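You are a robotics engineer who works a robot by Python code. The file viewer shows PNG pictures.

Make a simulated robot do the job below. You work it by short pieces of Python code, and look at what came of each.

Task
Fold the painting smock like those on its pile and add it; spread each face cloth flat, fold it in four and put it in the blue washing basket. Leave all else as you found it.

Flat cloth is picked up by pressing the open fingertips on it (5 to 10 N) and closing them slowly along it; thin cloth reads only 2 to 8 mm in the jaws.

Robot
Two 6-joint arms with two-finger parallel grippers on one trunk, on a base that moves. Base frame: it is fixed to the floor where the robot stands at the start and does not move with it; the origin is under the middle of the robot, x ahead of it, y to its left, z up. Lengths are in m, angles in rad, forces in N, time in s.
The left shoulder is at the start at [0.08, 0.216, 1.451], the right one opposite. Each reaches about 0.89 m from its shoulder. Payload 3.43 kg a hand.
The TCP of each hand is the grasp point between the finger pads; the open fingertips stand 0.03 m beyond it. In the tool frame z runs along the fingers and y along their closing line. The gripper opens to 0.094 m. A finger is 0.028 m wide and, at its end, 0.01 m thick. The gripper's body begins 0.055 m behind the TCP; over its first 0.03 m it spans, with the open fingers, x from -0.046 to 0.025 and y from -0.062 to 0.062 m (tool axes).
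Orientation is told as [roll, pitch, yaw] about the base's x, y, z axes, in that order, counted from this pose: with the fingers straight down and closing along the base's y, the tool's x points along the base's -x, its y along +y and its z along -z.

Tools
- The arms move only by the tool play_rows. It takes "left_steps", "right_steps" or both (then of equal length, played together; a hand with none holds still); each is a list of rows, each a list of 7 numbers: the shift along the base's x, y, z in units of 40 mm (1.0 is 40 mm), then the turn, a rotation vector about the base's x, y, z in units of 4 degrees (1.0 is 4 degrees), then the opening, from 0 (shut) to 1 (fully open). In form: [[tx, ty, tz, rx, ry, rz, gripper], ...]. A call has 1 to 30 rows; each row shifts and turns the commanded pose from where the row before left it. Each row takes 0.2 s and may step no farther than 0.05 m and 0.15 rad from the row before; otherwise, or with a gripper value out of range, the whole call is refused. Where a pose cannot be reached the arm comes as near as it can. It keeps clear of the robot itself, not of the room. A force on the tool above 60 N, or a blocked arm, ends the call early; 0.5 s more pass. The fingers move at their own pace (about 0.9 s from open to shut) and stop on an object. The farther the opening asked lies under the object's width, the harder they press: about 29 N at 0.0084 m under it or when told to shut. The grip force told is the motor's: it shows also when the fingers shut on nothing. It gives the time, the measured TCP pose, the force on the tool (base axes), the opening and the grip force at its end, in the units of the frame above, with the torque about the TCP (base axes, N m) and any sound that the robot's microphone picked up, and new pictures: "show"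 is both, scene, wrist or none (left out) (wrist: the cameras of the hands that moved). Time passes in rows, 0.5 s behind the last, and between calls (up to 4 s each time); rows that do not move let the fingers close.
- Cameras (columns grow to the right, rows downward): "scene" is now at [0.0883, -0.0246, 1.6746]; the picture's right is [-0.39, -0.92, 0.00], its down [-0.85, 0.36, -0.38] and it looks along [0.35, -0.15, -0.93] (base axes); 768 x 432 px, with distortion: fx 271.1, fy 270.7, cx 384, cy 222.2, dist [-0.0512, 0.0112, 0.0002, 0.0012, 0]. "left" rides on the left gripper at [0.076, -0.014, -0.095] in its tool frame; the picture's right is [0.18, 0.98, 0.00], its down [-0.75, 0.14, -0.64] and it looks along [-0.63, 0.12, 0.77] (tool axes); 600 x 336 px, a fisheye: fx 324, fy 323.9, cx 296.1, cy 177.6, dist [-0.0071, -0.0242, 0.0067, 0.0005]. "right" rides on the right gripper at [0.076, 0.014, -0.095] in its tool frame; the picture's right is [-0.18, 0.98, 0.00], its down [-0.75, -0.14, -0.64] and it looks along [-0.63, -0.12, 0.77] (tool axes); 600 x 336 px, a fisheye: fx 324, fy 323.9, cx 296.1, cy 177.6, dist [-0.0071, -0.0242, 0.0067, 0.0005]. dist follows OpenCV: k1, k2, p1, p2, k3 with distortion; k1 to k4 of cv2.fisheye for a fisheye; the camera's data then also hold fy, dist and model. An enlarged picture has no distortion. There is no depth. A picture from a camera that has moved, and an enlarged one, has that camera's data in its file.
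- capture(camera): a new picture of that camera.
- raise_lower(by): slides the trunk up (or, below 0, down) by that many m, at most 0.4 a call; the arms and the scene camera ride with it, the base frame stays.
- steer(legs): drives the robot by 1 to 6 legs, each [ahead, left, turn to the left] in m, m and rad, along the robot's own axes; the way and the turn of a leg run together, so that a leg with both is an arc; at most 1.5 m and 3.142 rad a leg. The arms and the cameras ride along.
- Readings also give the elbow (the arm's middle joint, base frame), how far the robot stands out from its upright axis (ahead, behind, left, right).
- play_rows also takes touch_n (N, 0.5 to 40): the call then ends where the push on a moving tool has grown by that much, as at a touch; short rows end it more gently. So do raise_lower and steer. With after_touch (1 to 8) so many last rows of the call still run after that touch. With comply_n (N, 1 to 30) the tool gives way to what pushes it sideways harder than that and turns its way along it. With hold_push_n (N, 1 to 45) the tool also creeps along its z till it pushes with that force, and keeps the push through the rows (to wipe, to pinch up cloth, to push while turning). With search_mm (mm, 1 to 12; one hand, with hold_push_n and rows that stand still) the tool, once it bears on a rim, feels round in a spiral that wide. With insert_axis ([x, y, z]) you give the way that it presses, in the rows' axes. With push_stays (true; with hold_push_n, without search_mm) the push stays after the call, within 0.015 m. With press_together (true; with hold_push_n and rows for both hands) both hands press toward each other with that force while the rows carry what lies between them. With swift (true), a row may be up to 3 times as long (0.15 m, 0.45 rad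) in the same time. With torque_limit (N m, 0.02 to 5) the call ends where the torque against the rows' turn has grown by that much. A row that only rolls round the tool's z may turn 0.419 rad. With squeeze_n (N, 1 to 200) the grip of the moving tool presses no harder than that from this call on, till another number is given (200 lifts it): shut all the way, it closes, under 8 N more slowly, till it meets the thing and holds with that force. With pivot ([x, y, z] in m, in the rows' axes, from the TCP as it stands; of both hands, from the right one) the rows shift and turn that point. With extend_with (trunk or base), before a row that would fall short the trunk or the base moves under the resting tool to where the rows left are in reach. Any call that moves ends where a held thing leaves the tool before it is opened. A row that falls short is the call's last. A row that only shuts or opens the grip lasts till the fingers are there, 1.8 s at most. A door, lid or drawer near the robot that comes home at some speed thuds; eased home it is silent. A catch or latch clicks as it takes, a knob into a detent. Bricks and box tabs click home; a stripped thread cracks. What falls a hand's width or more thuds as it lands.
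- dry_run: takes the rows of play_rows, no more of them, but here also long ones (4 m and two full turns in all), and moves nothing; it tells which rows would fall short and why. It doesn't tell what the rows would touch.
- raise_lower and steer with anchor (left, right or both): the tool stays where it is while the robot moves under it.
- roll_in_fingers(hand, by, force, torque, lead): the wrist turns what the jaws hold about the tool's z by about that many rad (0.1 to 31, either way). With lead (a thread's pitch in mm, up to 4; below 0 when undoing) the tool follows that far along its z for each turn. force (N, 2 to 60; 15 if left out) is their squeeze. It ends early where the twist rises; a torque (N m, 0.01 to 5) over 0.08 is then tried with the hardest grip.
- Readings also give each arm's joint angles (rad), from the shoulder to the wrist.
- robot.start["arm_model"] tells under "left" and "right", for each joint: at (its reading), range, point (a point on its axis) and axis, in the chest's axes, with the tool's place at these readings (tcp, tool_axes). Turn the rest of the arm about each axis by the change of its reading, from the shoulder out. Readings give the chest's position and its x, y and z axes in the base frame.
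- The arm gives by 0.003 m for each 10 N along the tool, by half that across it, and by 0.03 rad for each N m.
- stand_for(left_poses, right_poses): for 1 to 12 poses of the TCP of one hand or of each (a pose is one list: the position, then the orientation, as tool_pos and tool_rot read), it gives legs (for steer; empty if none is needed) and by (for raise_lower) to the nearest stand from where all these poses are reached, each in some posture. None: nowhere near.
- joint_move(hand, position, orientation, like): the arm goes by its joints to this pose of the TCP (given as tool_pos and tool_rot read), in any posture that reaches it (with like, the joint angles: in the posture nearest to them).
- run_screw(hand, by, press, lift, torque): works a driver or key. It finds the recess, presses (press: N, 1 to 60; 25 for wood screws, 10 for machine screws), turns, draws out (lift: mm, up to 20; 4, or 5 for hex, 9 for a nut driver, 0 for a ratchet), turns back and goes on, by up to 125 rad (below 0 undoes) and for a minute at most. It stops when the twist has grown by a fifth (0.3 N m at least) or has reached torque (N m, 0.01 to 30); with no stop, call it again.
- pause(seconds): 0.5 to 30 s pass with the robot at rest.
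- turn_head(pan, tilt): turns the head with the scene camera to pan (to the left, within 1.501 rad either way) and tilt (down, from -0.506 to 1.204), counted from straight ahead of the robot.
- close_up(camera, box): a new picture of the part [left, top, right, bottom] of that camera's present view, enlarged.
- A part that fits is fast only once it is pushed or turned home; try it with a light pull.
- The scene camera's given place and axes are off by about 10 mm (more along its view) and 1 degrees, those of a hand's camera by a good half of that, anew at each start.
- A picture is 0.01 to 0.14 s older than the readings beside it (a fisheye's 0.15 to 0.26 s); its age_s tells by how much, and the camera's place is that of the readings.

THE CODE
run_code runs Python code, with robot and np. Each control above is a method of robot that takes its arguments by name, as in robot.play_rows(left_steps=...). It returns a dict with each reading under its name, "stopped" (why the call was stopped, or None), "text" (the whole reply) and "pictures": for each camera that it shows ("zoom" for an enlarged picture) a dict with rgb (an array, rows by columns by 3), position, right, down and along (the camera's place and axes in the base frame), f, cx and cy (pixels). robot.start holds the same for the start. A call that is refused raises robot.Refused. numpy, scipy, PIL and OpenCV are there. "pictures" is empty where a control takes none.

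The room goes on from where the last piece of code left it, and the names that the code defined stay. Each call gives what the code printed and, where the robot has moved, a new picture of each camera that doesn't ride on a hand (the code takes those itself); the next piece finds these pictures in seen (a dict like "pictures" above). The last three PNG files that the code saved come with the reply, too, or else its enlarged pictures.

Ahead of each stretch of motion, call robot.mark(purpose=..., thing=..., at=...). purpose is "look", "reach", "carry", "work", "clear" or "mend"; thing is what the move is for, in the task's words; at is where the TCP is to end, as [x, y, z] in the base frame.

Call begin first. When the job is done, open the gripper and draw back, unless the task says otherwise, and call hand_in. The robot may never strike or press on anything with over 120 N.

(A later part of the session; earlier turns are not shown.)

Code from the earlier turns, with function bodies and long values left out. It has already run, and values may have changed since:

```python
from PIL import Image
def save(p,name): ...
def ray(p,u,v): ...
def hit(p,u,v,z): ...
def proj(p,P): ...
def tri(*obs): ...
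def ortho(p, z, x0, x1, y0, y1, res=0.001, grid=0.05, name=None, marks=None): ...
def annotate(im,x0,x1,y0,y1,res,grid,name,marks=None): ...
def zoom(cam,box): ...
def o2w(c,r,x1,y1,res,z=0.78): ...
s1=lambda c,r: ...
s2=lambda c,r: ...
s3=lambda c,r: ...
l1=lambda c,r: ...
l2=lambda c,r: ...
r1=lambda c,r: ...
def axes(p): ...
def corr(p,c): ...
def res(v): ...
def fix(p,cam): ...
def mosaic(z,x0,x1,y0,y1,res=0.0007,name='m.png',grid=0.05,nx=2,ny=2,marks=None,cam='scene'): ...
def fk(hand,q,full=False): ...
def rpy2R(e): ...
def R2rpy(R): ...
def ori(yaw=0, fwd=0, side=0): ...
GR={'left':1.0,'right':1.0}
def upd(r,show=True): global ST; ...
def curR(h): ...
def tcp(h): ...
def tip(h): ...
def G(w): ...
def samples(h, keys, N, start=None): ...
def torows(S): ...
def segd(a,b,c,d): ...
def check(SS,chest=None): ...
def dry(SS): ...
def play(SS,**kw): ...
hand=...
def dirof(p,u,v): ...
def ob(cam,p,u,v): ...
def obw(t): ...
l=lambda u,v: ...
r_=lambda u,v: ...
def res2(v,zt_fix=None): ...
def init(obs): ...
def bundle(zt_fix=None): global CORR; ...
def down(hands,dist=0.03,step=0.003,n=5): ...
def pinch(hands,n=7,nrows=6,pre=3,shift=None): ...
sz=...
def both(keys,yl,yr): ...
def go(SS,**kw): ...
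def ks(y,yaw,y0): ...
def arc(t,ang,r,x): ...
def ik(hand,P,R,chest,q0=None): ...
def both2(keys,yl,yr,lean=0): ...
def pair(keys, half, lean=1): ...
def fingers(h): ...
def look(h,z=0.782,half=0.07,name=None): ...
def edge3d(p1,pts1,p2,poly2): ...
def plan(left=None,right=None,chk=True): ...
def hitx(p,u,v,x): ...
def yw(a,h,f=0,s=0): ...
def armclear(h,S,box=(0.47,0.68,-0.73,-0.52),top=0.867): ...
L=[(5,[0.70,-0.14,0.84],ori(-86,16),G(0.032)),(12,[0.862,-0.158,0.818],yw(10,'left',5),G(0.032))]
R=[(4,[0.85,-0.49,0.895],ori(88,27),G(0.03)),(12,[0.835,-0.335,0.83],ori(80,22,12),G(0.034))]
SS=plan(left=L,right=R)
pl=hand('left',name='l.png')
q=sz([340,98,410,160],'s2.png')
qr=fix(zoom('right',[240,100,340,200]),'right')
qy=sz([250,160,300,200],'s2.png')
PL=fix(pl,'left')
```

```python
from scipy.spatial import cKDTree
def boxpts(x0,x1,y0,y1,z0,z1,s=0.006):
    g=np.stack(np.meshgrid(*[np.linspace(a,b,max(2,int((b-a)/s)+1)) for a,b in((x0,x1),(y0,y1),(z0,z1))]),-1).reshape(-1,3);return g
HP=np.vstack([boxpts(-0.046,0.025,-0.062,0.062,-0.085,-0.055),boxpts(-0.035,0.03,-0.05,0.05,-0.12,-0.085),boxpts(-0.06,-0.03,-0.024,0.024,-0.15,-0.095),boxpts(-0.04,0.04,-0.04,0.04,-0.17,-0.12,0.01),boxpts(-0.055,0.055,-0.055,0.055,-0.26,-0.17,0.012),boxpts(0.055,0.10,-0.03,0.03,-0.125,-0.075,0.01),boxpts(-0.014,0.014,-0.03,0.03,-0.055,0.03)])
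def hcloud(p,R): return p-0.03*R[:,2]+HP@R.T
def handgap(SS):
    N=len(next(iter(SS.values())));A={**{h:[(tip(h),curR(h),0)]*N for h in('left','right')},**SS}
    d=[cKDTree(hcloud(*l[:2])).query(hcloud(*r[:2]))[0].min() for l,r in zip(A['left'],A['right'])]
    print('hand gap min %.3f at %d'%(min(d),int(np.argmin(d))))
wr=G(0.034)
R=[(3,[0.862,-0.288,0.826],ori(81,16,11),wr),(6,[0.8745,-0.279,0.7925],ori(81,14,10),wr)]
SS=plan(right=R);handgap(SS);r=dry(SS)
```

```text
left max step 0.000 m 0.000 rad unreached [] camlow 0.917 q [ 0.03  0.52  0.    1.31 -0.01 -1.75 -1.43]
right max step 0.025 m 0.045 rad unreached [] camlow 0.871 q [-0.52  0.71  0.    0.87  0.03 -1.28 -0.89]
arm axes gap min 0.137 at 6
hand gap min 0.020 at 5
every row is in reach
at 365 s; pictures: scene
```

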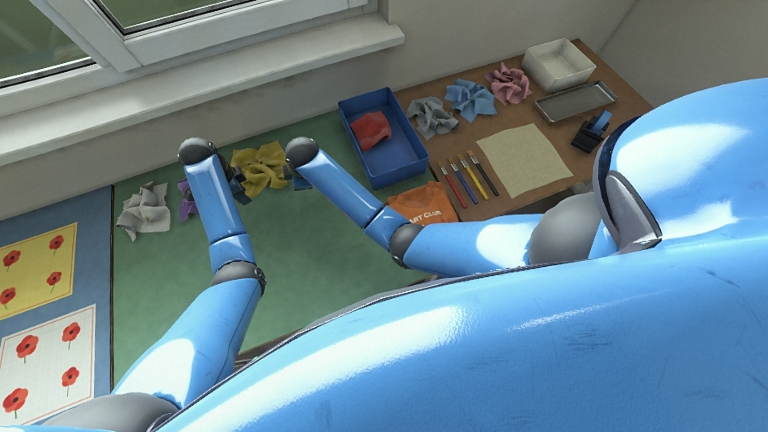

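```python
wl=G(0.032)
L=[(3,[0.878,-0.160,0.803],yw(9,'left',3),wl),(6,[0.882,-0.1605,0.7845],yw(9,'left',2.5),wl)]
SS=plan(left=L,right=R);handgap(SS)
robot.mark(purpose='reach',thing='yellow face cloth',at=[0.881,-0.1605,0.8145])
go(SS)
pr=hand('right',name='r.png');pl=hand('left',name='l.png')
```

```text
left max step 0.010 m 0.018 rad unreached [] camlow 0.884 q [ 0.03  0.62  0.    1.05 -0.01 -1.62 -1.45]
right max step 0.025 m 0.045 rad unreached [] camlow 0.871 q [-0.52  0.71  0.    0.87  0.03 -1.28 -0.89]
arm axes gap min 0.135 at 6
hand gap min 0.019 at 6
every row is in reach
t 366.9 stopped: None
  left tip [ 0.8827 -0.16    0.7844] rpy [  2.3  -0.1 -80.9] F [0.2, -1.1, 2.1] w 0.0325 gf 0.0
  right tip [ 0.8744 -0.2805  0.7919] rpy [-12.7 -12.2  82.4] F [1.9, 0.5, 1.5] w 0.0333 gf 0.0
at 367 s; pictures: scene, r.png, l.png
```

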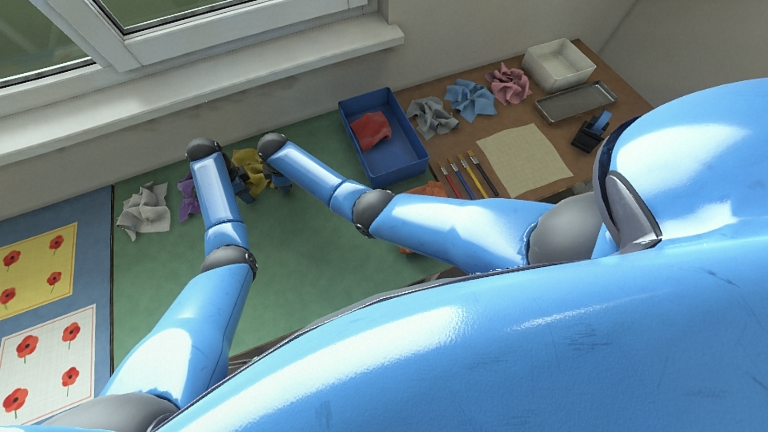

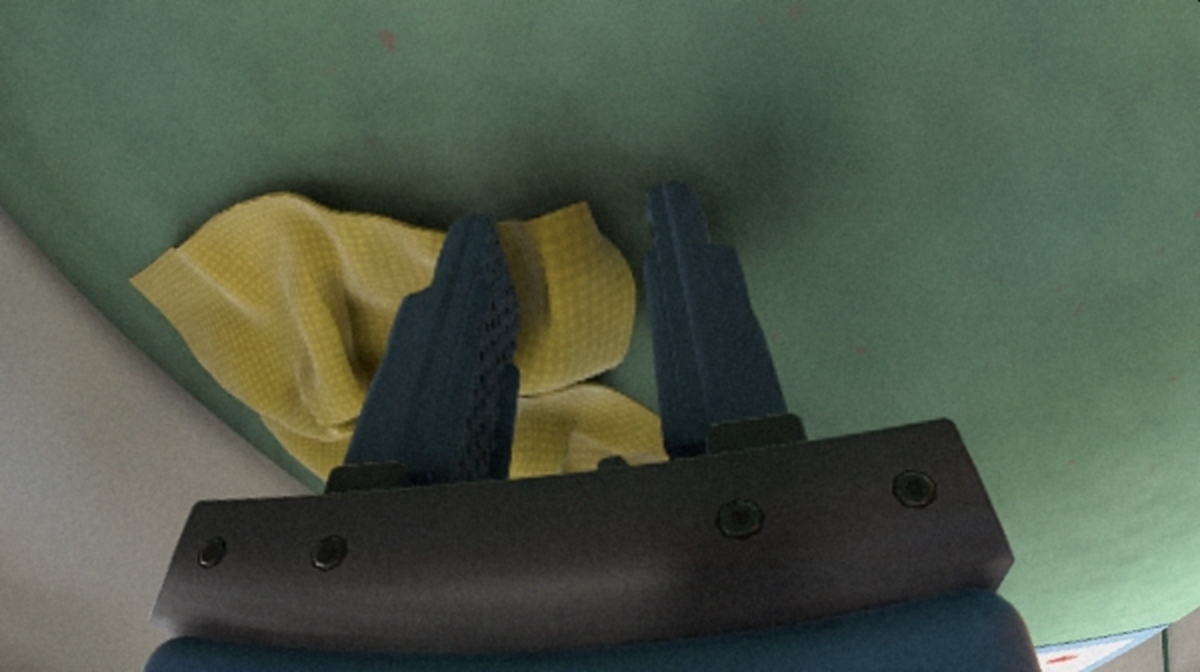

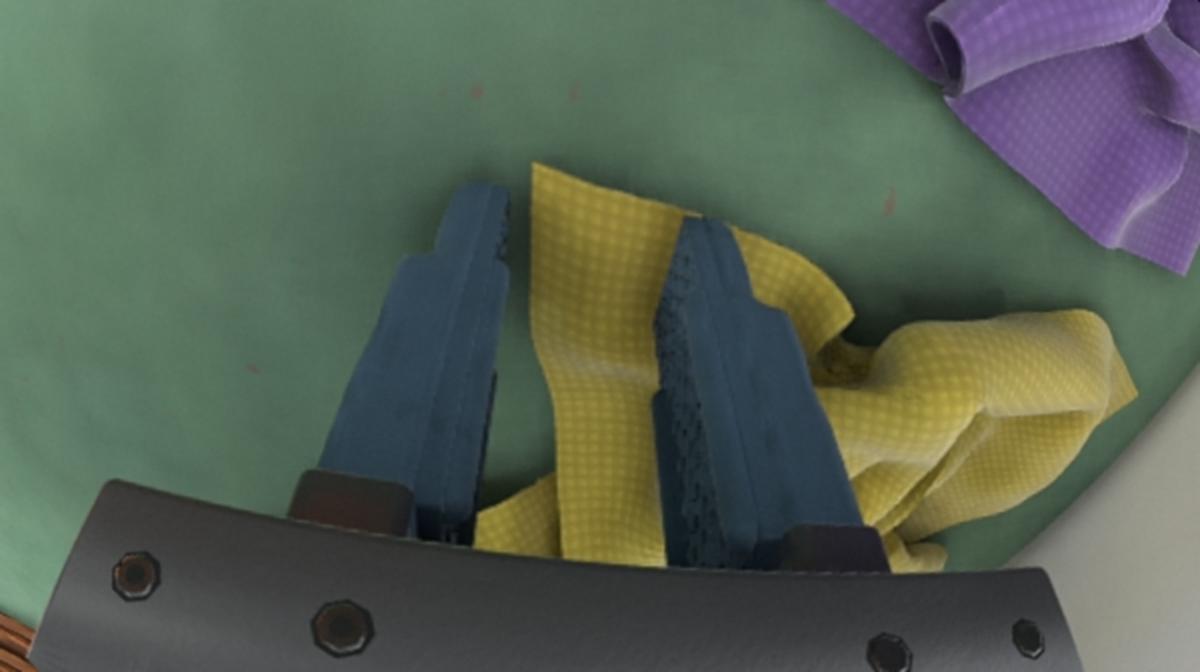

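```python
r=upd(robot.play_rows(right_steps=[[0,0,0,0,0,0,GR['right']*0.5],[0,0,0,0,0,0,0]]));GR['right']=0.0
r=pinch(['left'],n=7,nrows=5,pre=2)
pr=hand('right',name='r.png');pl=hand('left',name='l.png')
```

```text
t 377.0 stopped: None
  left tip [ 0.8827 -0.1599  0.7845] rpy [  2.3  -0.1 -80.9] F [0.2, -0.9, 2.0] w 0.0325 gf 0.0
  right tip [ 0.8743 -0.2801  0.7921] rpy [-12.6 -12.1  82.4] F [2.9, -0.1, 2.5] w 0.0031 gf 4.8
t 379.8 stopped: None
  left tip [ 0.8835 -0.1602  0.7811] rpy [  2.8  -0.1 -81. ] F [0.5, -1.0, 8.5] w 0.0026 gf 29.0
  right tip [ 0.874  -0.2803  0.7924] rpy [-12.6 -12.1  82.4] F [3.1, -0.4, 2.3] w 0.0031 gf 4.4
at 380 s; pictures: scene, r.png, l.png
```

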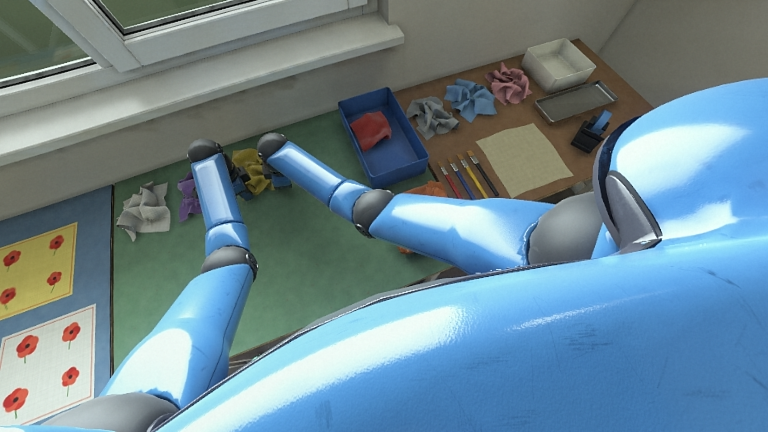

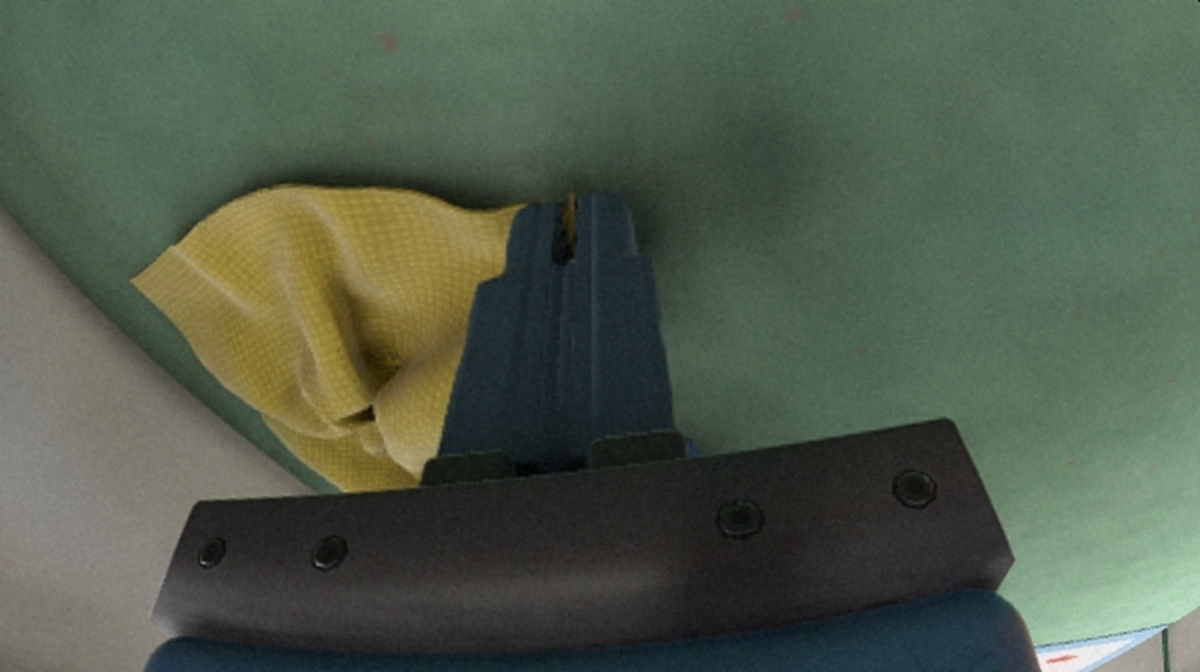

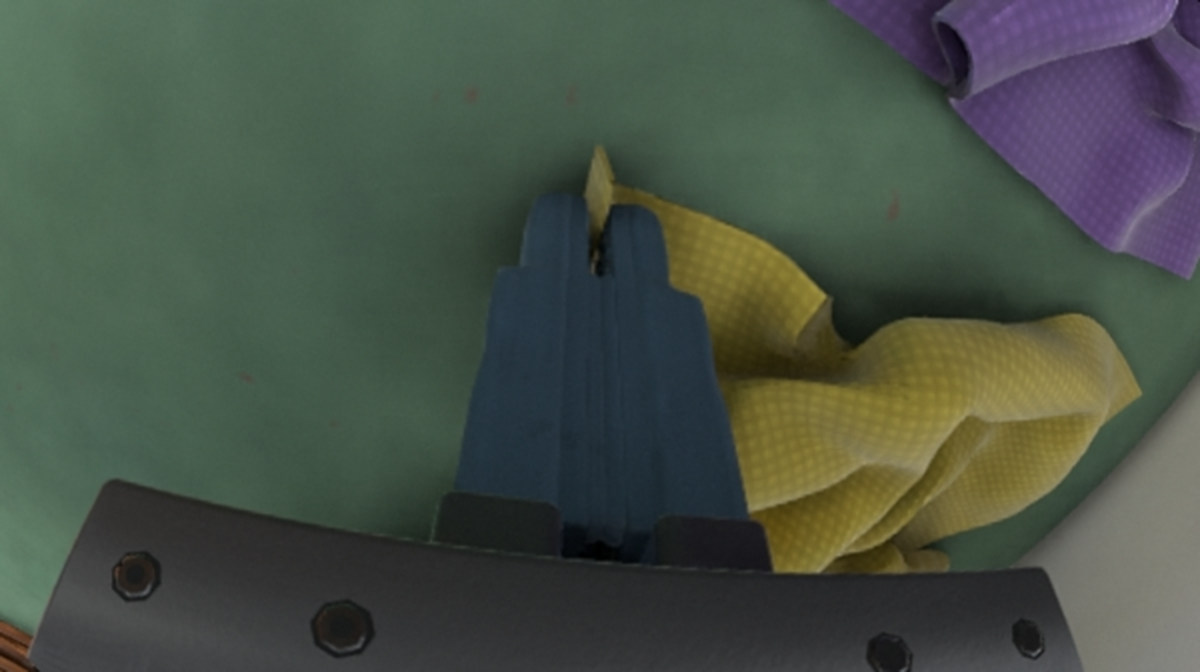

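```python
L=[(3,[0.88,-0.159,0.815],yw(7,'left',9),0),(9,[0.87,-0.172,0.925],yw(2,'left',28),0),(16,[0.86,-0.2075,1.07],ori(-90,45),0)]
R=[(3,[0.874,-0.300,0.82],ori(83,17,8),0),(9,[0.868,-0.365,0.925],ori(88,30,3),0),(16,[0.86,-0.4125,1.07],ori(90,45),0)]
SS=plan(left=L,right=R);handgap(SS)
robot.mark(purpose='work',thing='yellow face cloth',at=[0.839,-0.4125,1.091])
go(SS)
pr=hand('right',name='r.png');pl=hand('left',name='l.png')
q=sz([190,90,350,210],'s.png')
```

```text
left max step 0.028 m 0.062 rad unreached [] camlow 0.881 q [-0.07  0.42  0.    2.16 -0.05 -1.8  -1.53]
right max step 0.028 m 0.051 rad unreached [] camlow 0.871 q [-0.48  0.51  0.    1.99 -0.34 -1.76 -1.28]
arm axes gap min 0.137 at 0
hand gap min 0.022 at 0
every row is in reach
t 383.4 stopped: None
  left tip [ 0.8594 -0.2075  1.0671] rpy [ 44.6  -0.3 -89.9] F [0.1, -0.3, -1.5] w 0.0026 gf 29.2
  right tip [ 0.8603 -0.412   1.0695] rpy [-44.9   0.3  89.9] F [0.7, 1.1, 1.7] w 0.0031 gf 4.6
at 385 s; pictures: scene, r.png, l.png, s.png
```

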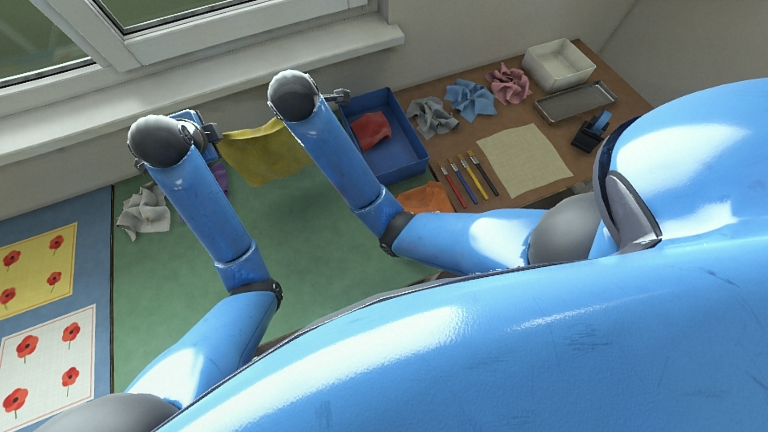

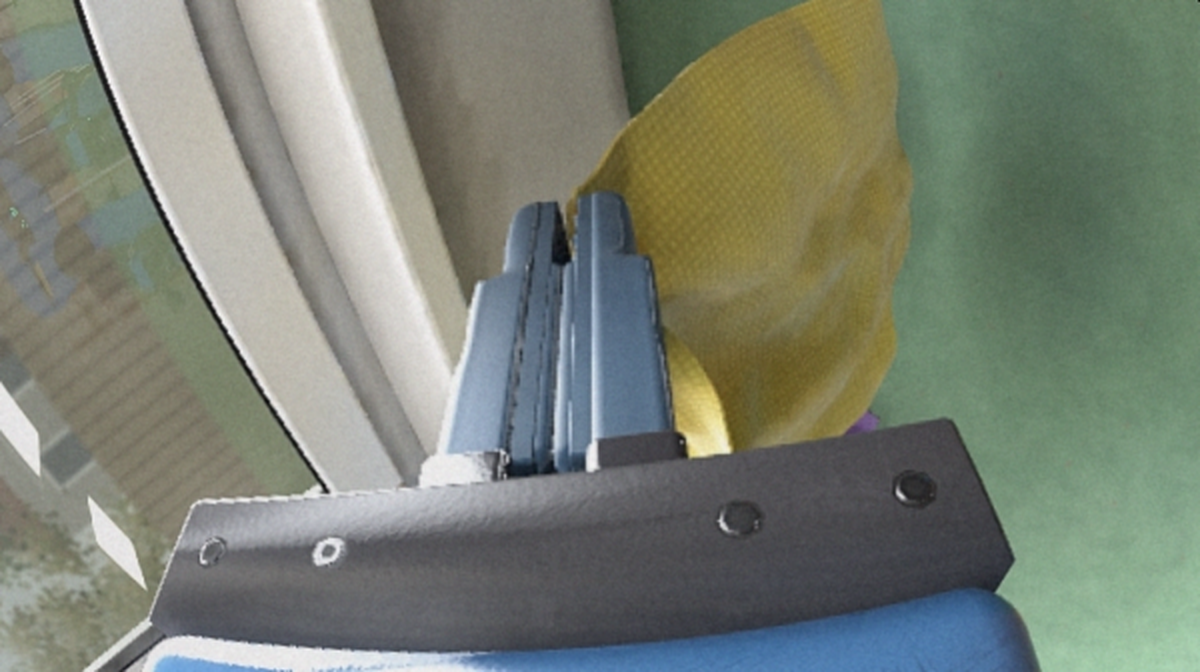

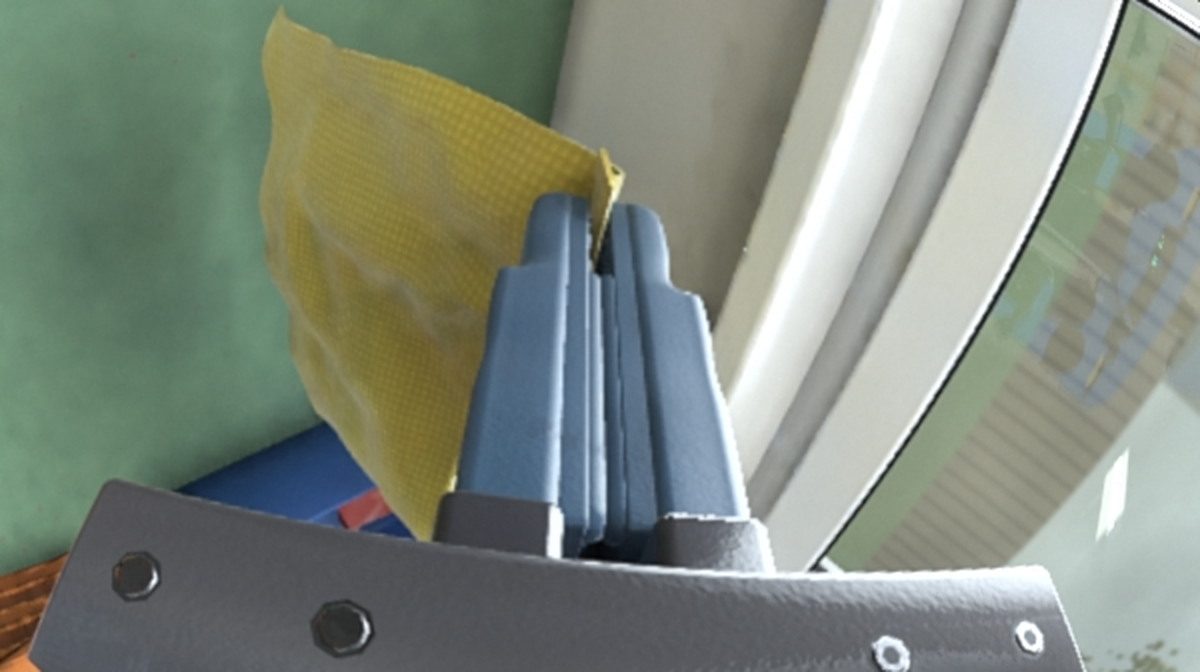

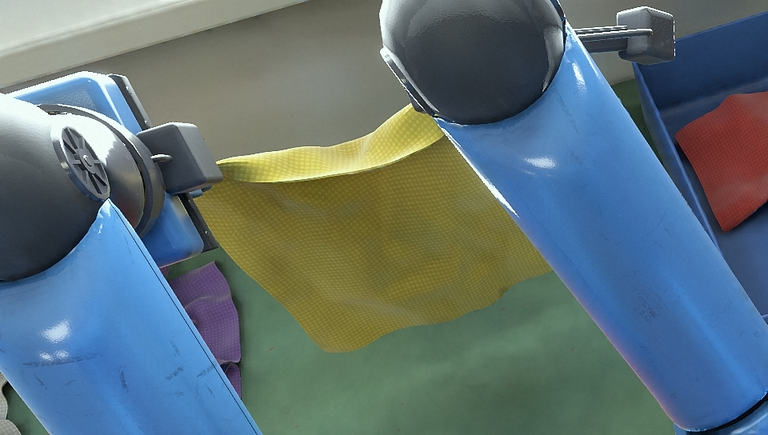

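```python
for uv in [(218,161),(290,149),(350,141),(410,105),(222,178),(290,182),(380,166),(445,135),(328,351),(430,324),(552,272)]:
    print(uv,hitx(q,*uv,0.865),hitx(q,*uv,0.84))
PL=fix(pl,'left');PR=fix(pr,'right')
print(tri((q,328,351),(PL,280/2,10/2)),tri((q,328,351),(PL,263/2,60/2)))
print(tri((q,380,166),(PR,728/2,440/2)),tri((q,420,148),(PR,700/2,365/2)))
```

```text
(218, 161) [ 0.865  -0.2319  1.0599] [ 0.84   -0.2406  1.0814]
(290, 149) [ 0.865  -0.2745  1.0517] [ 0.84   -0.2812  1.0736]
(350, 141) [ 0.865  -0.3107  1.043 ] [ 0.84   -0.3157  1.0653]
(410, 105) [ 0.865  -0.3573  1.0556] [ 0.84   -0.3602  1.0773]
(222, 178) [ 0.865  -0.2267  1.0465] [ 0.84   -0.2356  1.0686]
(290, 182) [ 0.865  -0.2612  1.0262] [ 0.84   -0.2685  1.0493]
(380, 166) [ 0.865  -0.319   1.0151] [ 0.84   -0.3237  1.0387]
(445, 135) [ 0.865 -0.369  1.023] [ 0.84   -0.3714  1.0462]
(328, 351) [ 0.865  -0.1994  0.8456] [ 0.84   -0.2095  0.8769]
(430, 324) [ 0.865  -0.284   0.8341] [ 0.84   -0.2903  0.866 ]
(552, 272) [ 0.865  -0.3985  0.8454] [ 0.84   -0.3995  0.8767]
(array([ 0.8774, -0.1972,  0.8341]), [0.0032, 0.0032]) (array([ 0.8546, -0.2095,  0.8677]), [0.0069, 0.0069])
(array([ 0.8475, -0.3222,  1.0334]), [0.0013, 0.0013]) (array([ 0.8566, -0.3504,  1.0312]), [0.0031, 0.0031])
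at 385 s; pictures: none, as the robot has not moved
```

```python
keys=[(3,0.850,0,1.040,45,0),(8,0.772,0,0.952,45,0),(13,0.672,0,0.853,42,0),(16,0.612,0,0.805,37,0),(19,0.580,0,0.791,33,0)]
SS=plan(**both2(keys,-0.2015,-0.4185,0))
robot.mark(purpose='work',thing='yellow face cloth',at=[0.564,-0.4185,0.816])
go(SS)
pr=hand('right',name='r.png');pl=hand('left',name='l.png')
im,zz=mosaic(0.782,0.50,0.90,-0.50,-0.12,0.0005,'m.png',grid=0.02)
```

```text
left max step 0.029 m 0.033 rad unreached [] camlow 0.871 q [-0.16 -0.62  0.    2.32 -0.09 -1.13 -1.4 ]
right max step 0.029 m 0.033 rad unreached [] camlow 0.871 q [-0.95 -0.32  0.    2.14 -0.46 -1.47 -0.66]
arm axes gap min 0.204 at 0
every row is in reach
t 389.7 stopped: None
  left tip [ 0.5797 -0.2014  0.7906] rpy [ 33.    0.1 -90.1] F [2.8, -1.0, 0.6] w 0.0026 gf 29.6
  right tip [ 0.5801 -0.4185  0.791 ] rpy [-33.    0.2  90.3] F [0.9, 0.7, 1.5] w 0.0031 gf 5.1
at 390 s; pictures: scene, r.png, l.png, m.png
```

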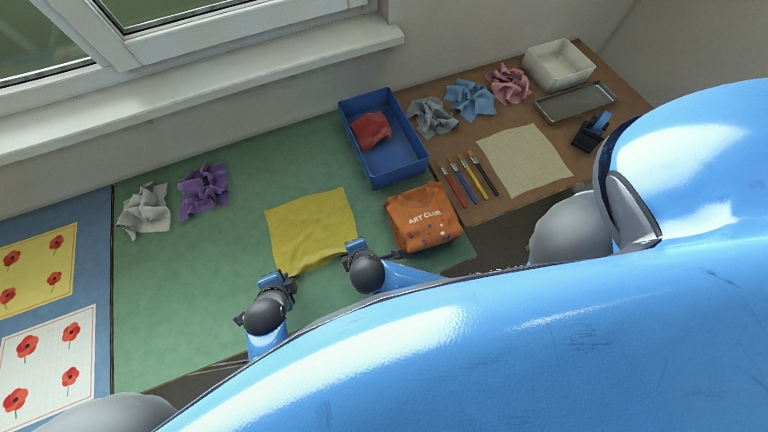

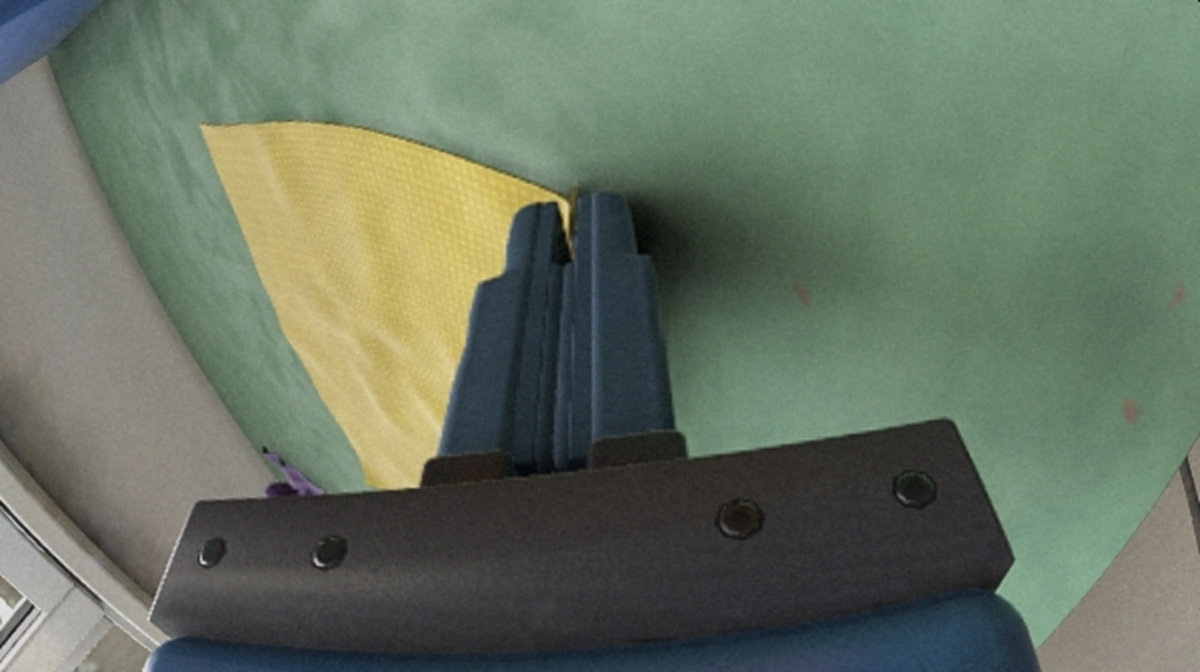

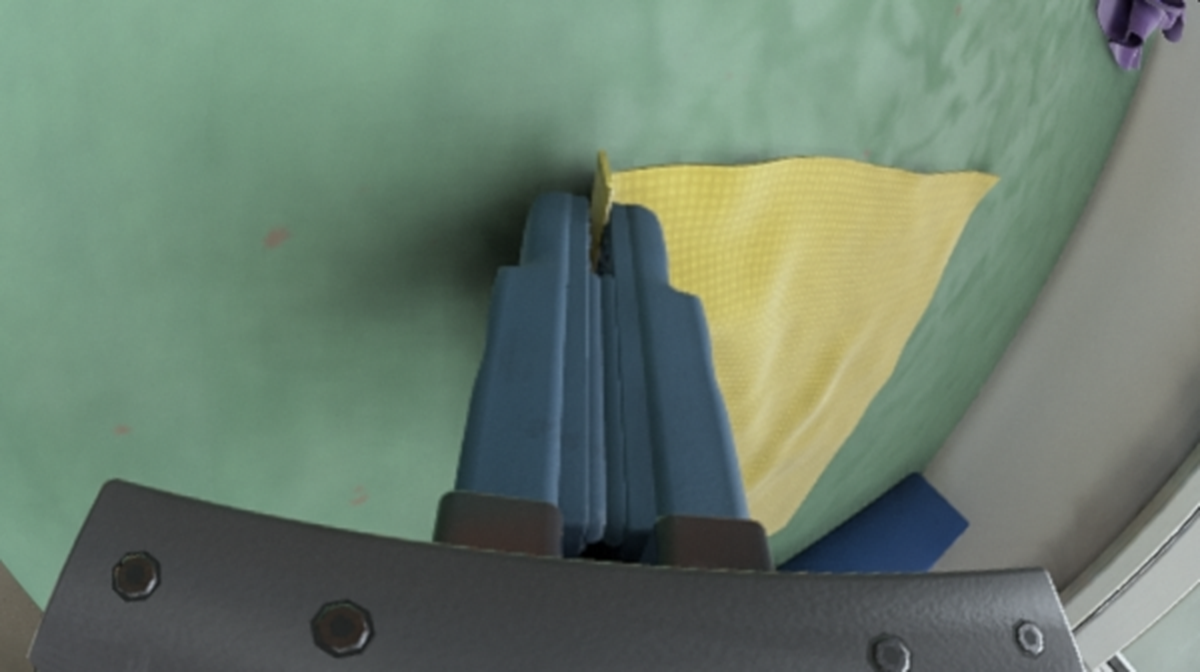

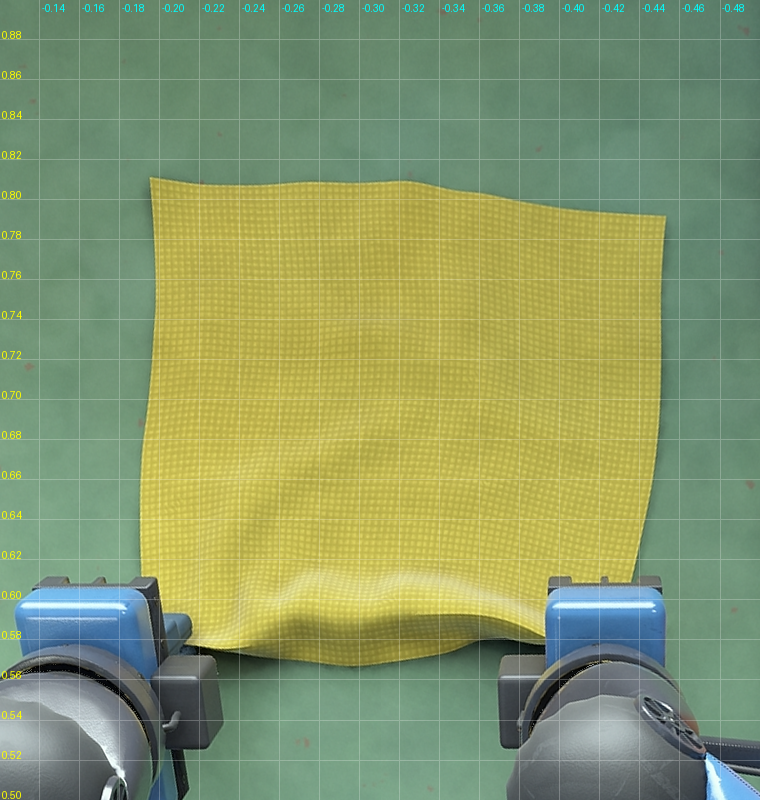

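```python
w=G(0.044)
L=[(4,[0.574,-0.1995,0.7845],ori(-90,7),0),(7,[0.570,-0.199,0.7852],ori(-90,5),w),(10,[0.572,-0.18,0.812],ori(-90,11),G(0.04)),(12,[0.58,-0.172,0.822],ori(-90,12),G(0.034))]
R=[(4,[0.574,-0.421,0.7845],ori(90,7),0),(7,[0.570,-0.422,0.7852],ori(90,5),w),(10,[0.572,-0.44,0.812],ori(90,11),G(0.04)),(12,[0.58,-0.452,0.822],ori(90,12),G(0.034))]
SS=plan(left=L,right=R);armclear('right',SS['right'])
pc=np.vstack([hcloud(*s[:2]) for s in SS['right']]);m=(pc[:,0]>0.47)&(pc[:,0]<0.68)&(pc[:,1]<-0.52);print('lowest over pile',pc[m][:,2].min() if m.any() else None)
r=dry(SS)
```

```text
left max step 0.011 m 0.130 rad unreached [] camlow 0.871 q [ 0.04 -0.33  0.    2.36  0.01 -1.81 -1.6 ]
right max step 0.010 m 0.130 rad unreached [] camlow 0.871 q [-0.63 -0.18  0.    2.23 -0.13 -1.88 -0.99]
arm axes gap min 0.217 at 0
forearm axis to pile 0.118 (7, array([ 0.308, -0.615,  0.937]), array([ 0.549, -0.422,  1.019]))
lowest over pile 0.8830609709655104
every row is in reach
at 390 s; pictures: scene
```

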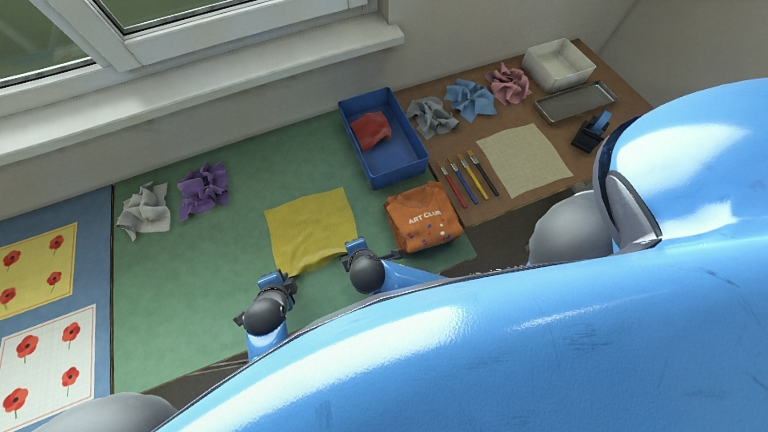

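```python
robot.mark(purpose='clear',thing='yellow face cloth',at=[0.567,-0.422,0.815])
play({h:S[:8] for h,S in SS.items()})
pr=hand('right',name='r.png');pl=hand('left',name='l.png')
im,zz=mosaic(0.782,0.50,0.90,-0.50,-0.12,0.0005,'m.png',grid=0.02)
```

```text
t 391.5 stopped: None
  left tip [ 0.5708 -0.1989  0.7843] rpy [  5.3   0.  -90.2] F [3.2, 1.2, 1.4] w 0.0294 gf 0.1
  right tip [ 0.5702 -0.4218  0.7843] rpy [-5.4 -0.3 89.9] F [3.4, 1.6, 2.8] w 0.0294 gf 0.0
at 391 s; pictures: scene, r.png, l.png, m.png
```

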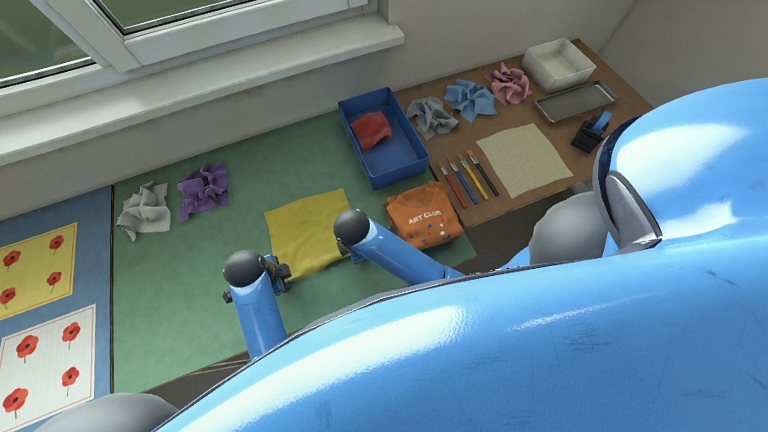

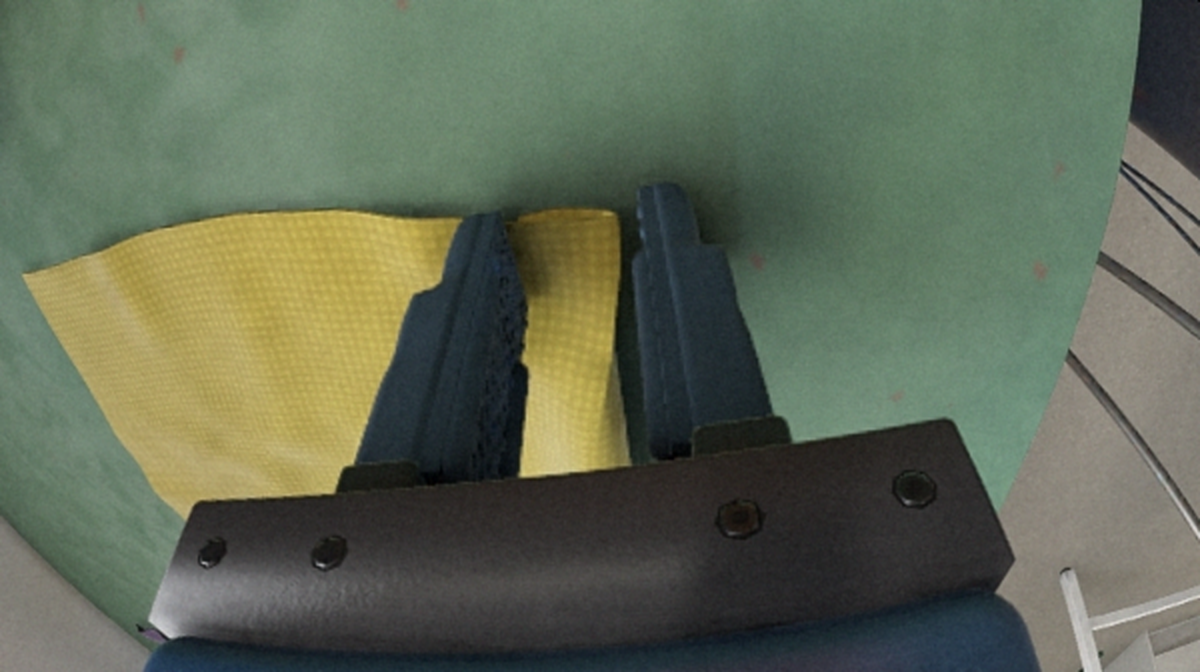

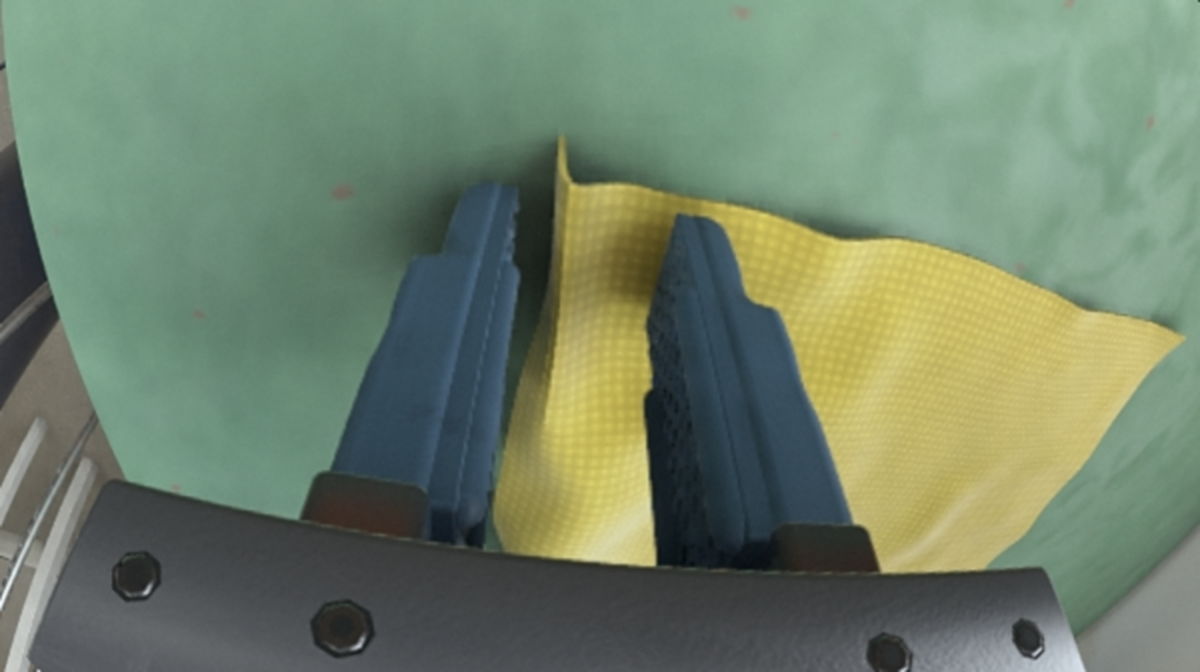

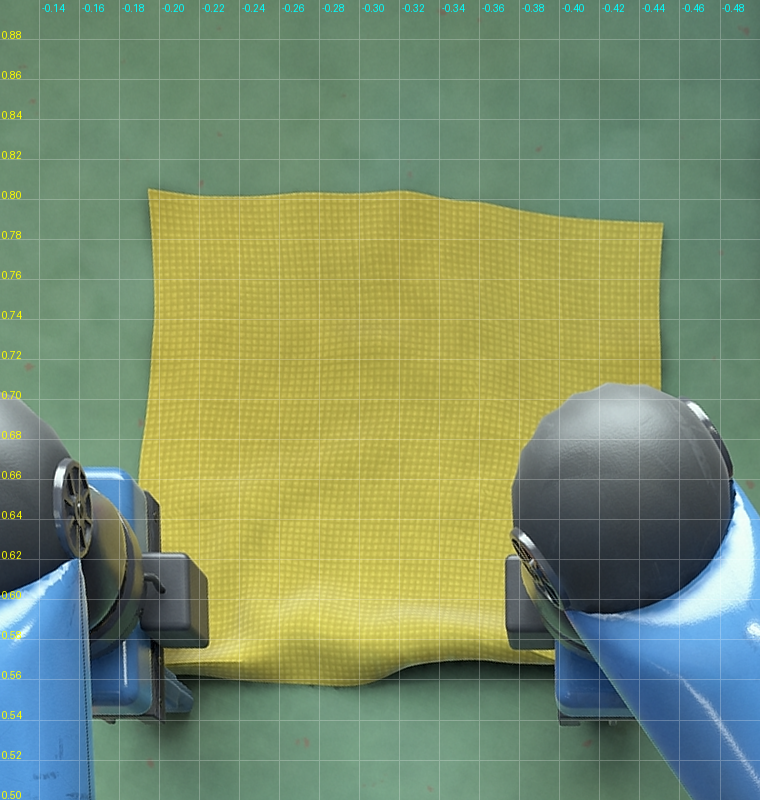

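```python
z=zoom('right',[230,80,350,240]);Image.fromarray(z['rgb']).save('rz.png');ZR=fix(z,'right')
z=zoom('left',[220,50,360,290]);Image.fromarray(z['rgb']).save('lz.png');ZL=fix(z,'left')
q=sz([275,245,365,295],'s2.png')
```

```text
at 391 s; pictures: rz.png, lz.png, s2.png
```

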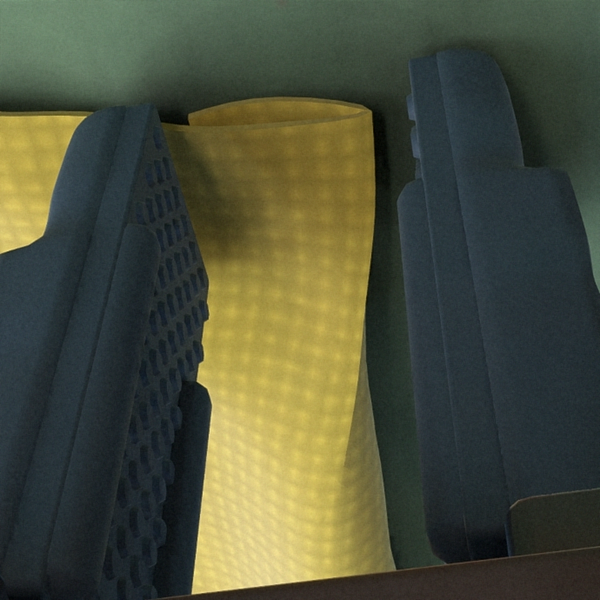

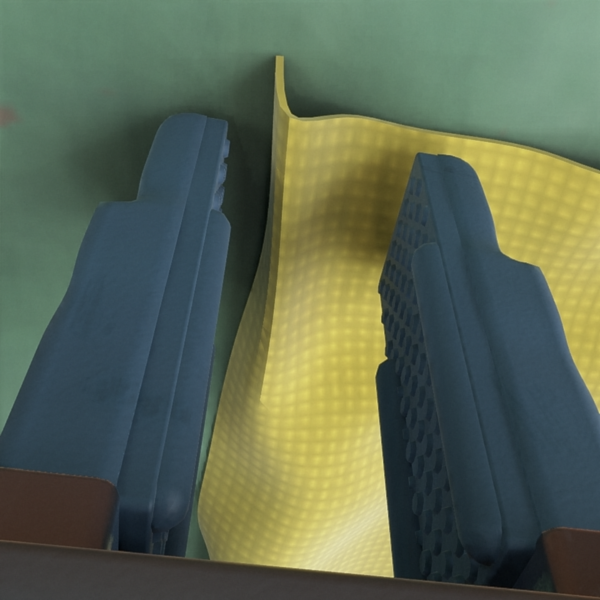

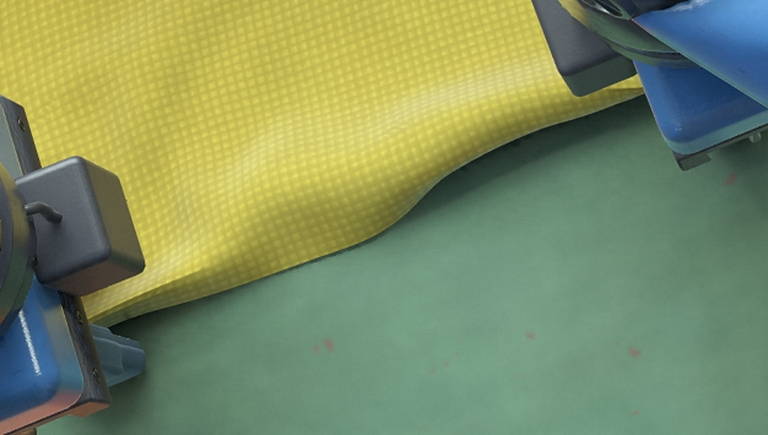

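```python
robot.mark(purpose='mend',thing='yellow face cloth',at=[0.567,-0.422,0.812])
g=GR['left']
r=upd(robot.play_rows(left_steps=[[-0.05,0,0.02,0,0,0,g*0.5],[-0.025,0,0,0,0,0,0],[0,0,0,0,0,0,0]]));GR['left']=0.0
r=pinch(['right'],n=6,nrows=4,pre=1)
z=zoom('right',[230,80,350,240]);Image.fromarray(z['rgb']).save('rz.png')
z=zoom('left',[220,50,360,290]);Image.fromarray(z['rgb']).save('lz.png')
```

```text
t 392.3 stopped: None
  left tip [ 0.568  -0.1995  0.7856] rpy [  5.3   0.  -90.2] F [-0.4, -1.6, 0.5] w 0.0023 gf 29.3
  right tip [ 0.5702 -0.4217  0.7843] rpy [-5.4 -0.2 89.8] F [3.4, 1.6, 2.8] w 0.0294 gf 0.2
t 396.9 stopped: None
  left tip [ 0.5675 -0.1994  0.7856] rpy [  5.3   0.  -90.2] F [-0.4, -1.4, 0.6] w 0.0023 gf 28.9
  right tip [ 0.571  -0.4214  0.7825] rpy [-5.7 -0.3 89.9] F [0.4, 0.4, 5.3] w 0.007 gf 23.5
at 397 s; pictures: scene, rz.png, lz.png
```

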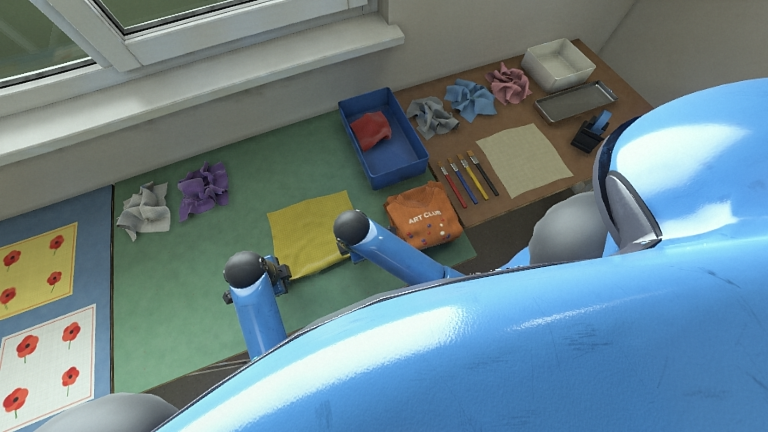

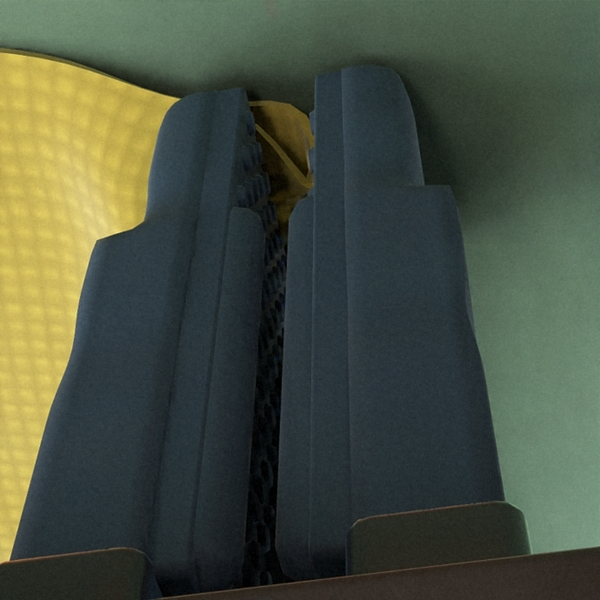

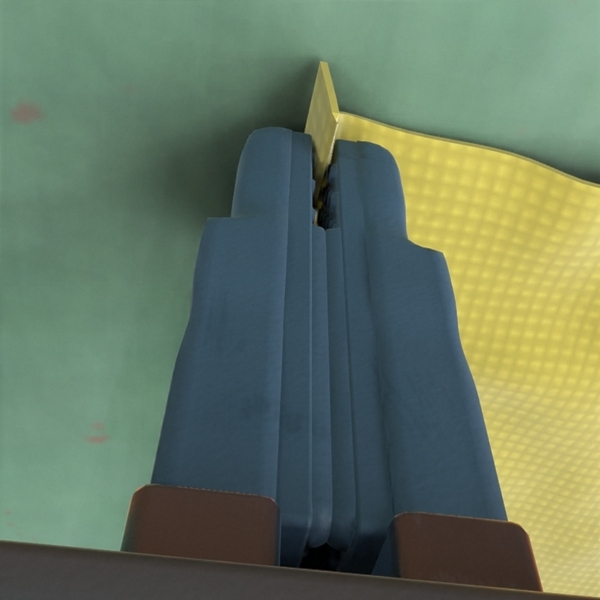

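```python
w=G(0.022)
L=[(6,[0.582,-0.197,0.813],ori(-90,42),0),(9,[0.576,-0.197,0.815],ori(-90,43),w),(14,[0.540,-0.195,0.819],ori(-90,41),w)]
R=[(6,[0.582,-0.4245,0.815],ori(90,42),0),(9,[0.576,-0.4245,0.817],ori(90,43),w),(14,[0.536,-0.426,0.821],ori(90,41),w)]
SS=plan(left=L,right=R);armclear('right',SS['right'])
go(SS)
pr=hand('right',name='r.png');pl=hand('left',name='l.png')
im,zz=mosaic(0.782,0.50,0.90,-0.50,-0.12,0.0005,'m.png',grid=0.02)
```

```text
left max step 0.008 m 0.134 rad unreached [] camlow 0.881 q [-0.21 -0.83  0.    2.41 -0.17 -0.88 -1.3 ]
right max step 0.009 m 0.133 rad unreached [] camlow 0.882 q [-1.21 -0.44  0.    2.25 -0.66 -1.53 -0.43]
arm axes gap min 0.222 at 0
forearm axis to pile 0.118 (0, array([ 0.306, -0.616,  0.937]), array([ 0.548, -0.422,  1.016]))
right hand would fall short: row 12, 13, 14, 15 (row 12: the arm would meet the robot's body; short by 0.007 m and 0.0 rad; no clear posture reaches the last pose from here; it does with the base 0.0 m ahead and 0.1 to the left; it does with the tool turned by [0.0, 0.262, 0.0] rad about the base axes; with extend_with the robot looks for a place from which the rows are in reach)
Traceback (most recent call last):
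  File "code129", line 5, in <module>
    go(SS)
    ~~^^^^
  File "code20", line 6, in go
    raise RuntimeError('not in reach')
RuntimeError: not in reach
at 397 s; pictures: scene
```

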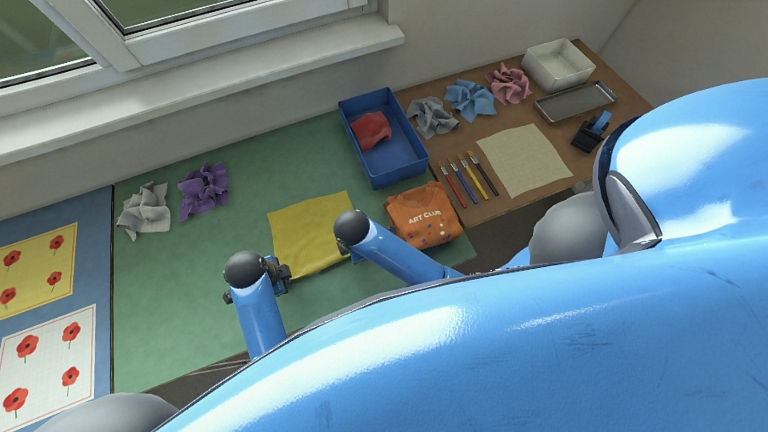

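```python
L=[(6,[0.584,-0.197,0.813],ori(-90,40),0),(9,[0.579,-0.197,0.815],ori(-90,40),w),(14,[0.546,-0.195,0.819],ori(-90,32),w)]
R=[(6,[0.584,-0.4245,0.815],ori(90,40),0),(9,[0.579,-0.4245,0.817],ori(90,40),w),(14,[0.542,-0.428,0.821],ori(90,31),w)]
SS=plan(left=L,right=R)
go(SS)
pr=hand('right',name='r.png');pl=hand('left',name='l.png')
im,zz=mosaic(0.782,0.50,0.90,-0.50,-0.12,0.0005,'m.png',grid=0.02)
```

```text
left max step 0.008 m 0.146 rad unreached [] camlow 0.884 q [-0.14 -0.71  0.    2.45 -0.08 -1.18 -1.42]
right max step 0.009 m 0.144 rad unreached [] camlow 0.882 q [-1.03 -0.38  0.    2.29 -0.46 -1.61 -0.63]
arm axes gap min 0.222 at 0
every row is in reach
t 400.1 stopped: None
  left tip [ 0.5462 -0.195   0.8185] rpy [ 32.2  -0.2 -89.8] F [1.5, -1.9, -0.4] w 0.0221 gf 0.0
  right tip [ 0.5418 -0.4283  0.8182] rpy [-30.8  -0.1  89.9] F [2.6, 0.9, 2.3] w 0.0216 gf 0.0
at 400 s; pictures: scene, r.png, l.png, m.png
```

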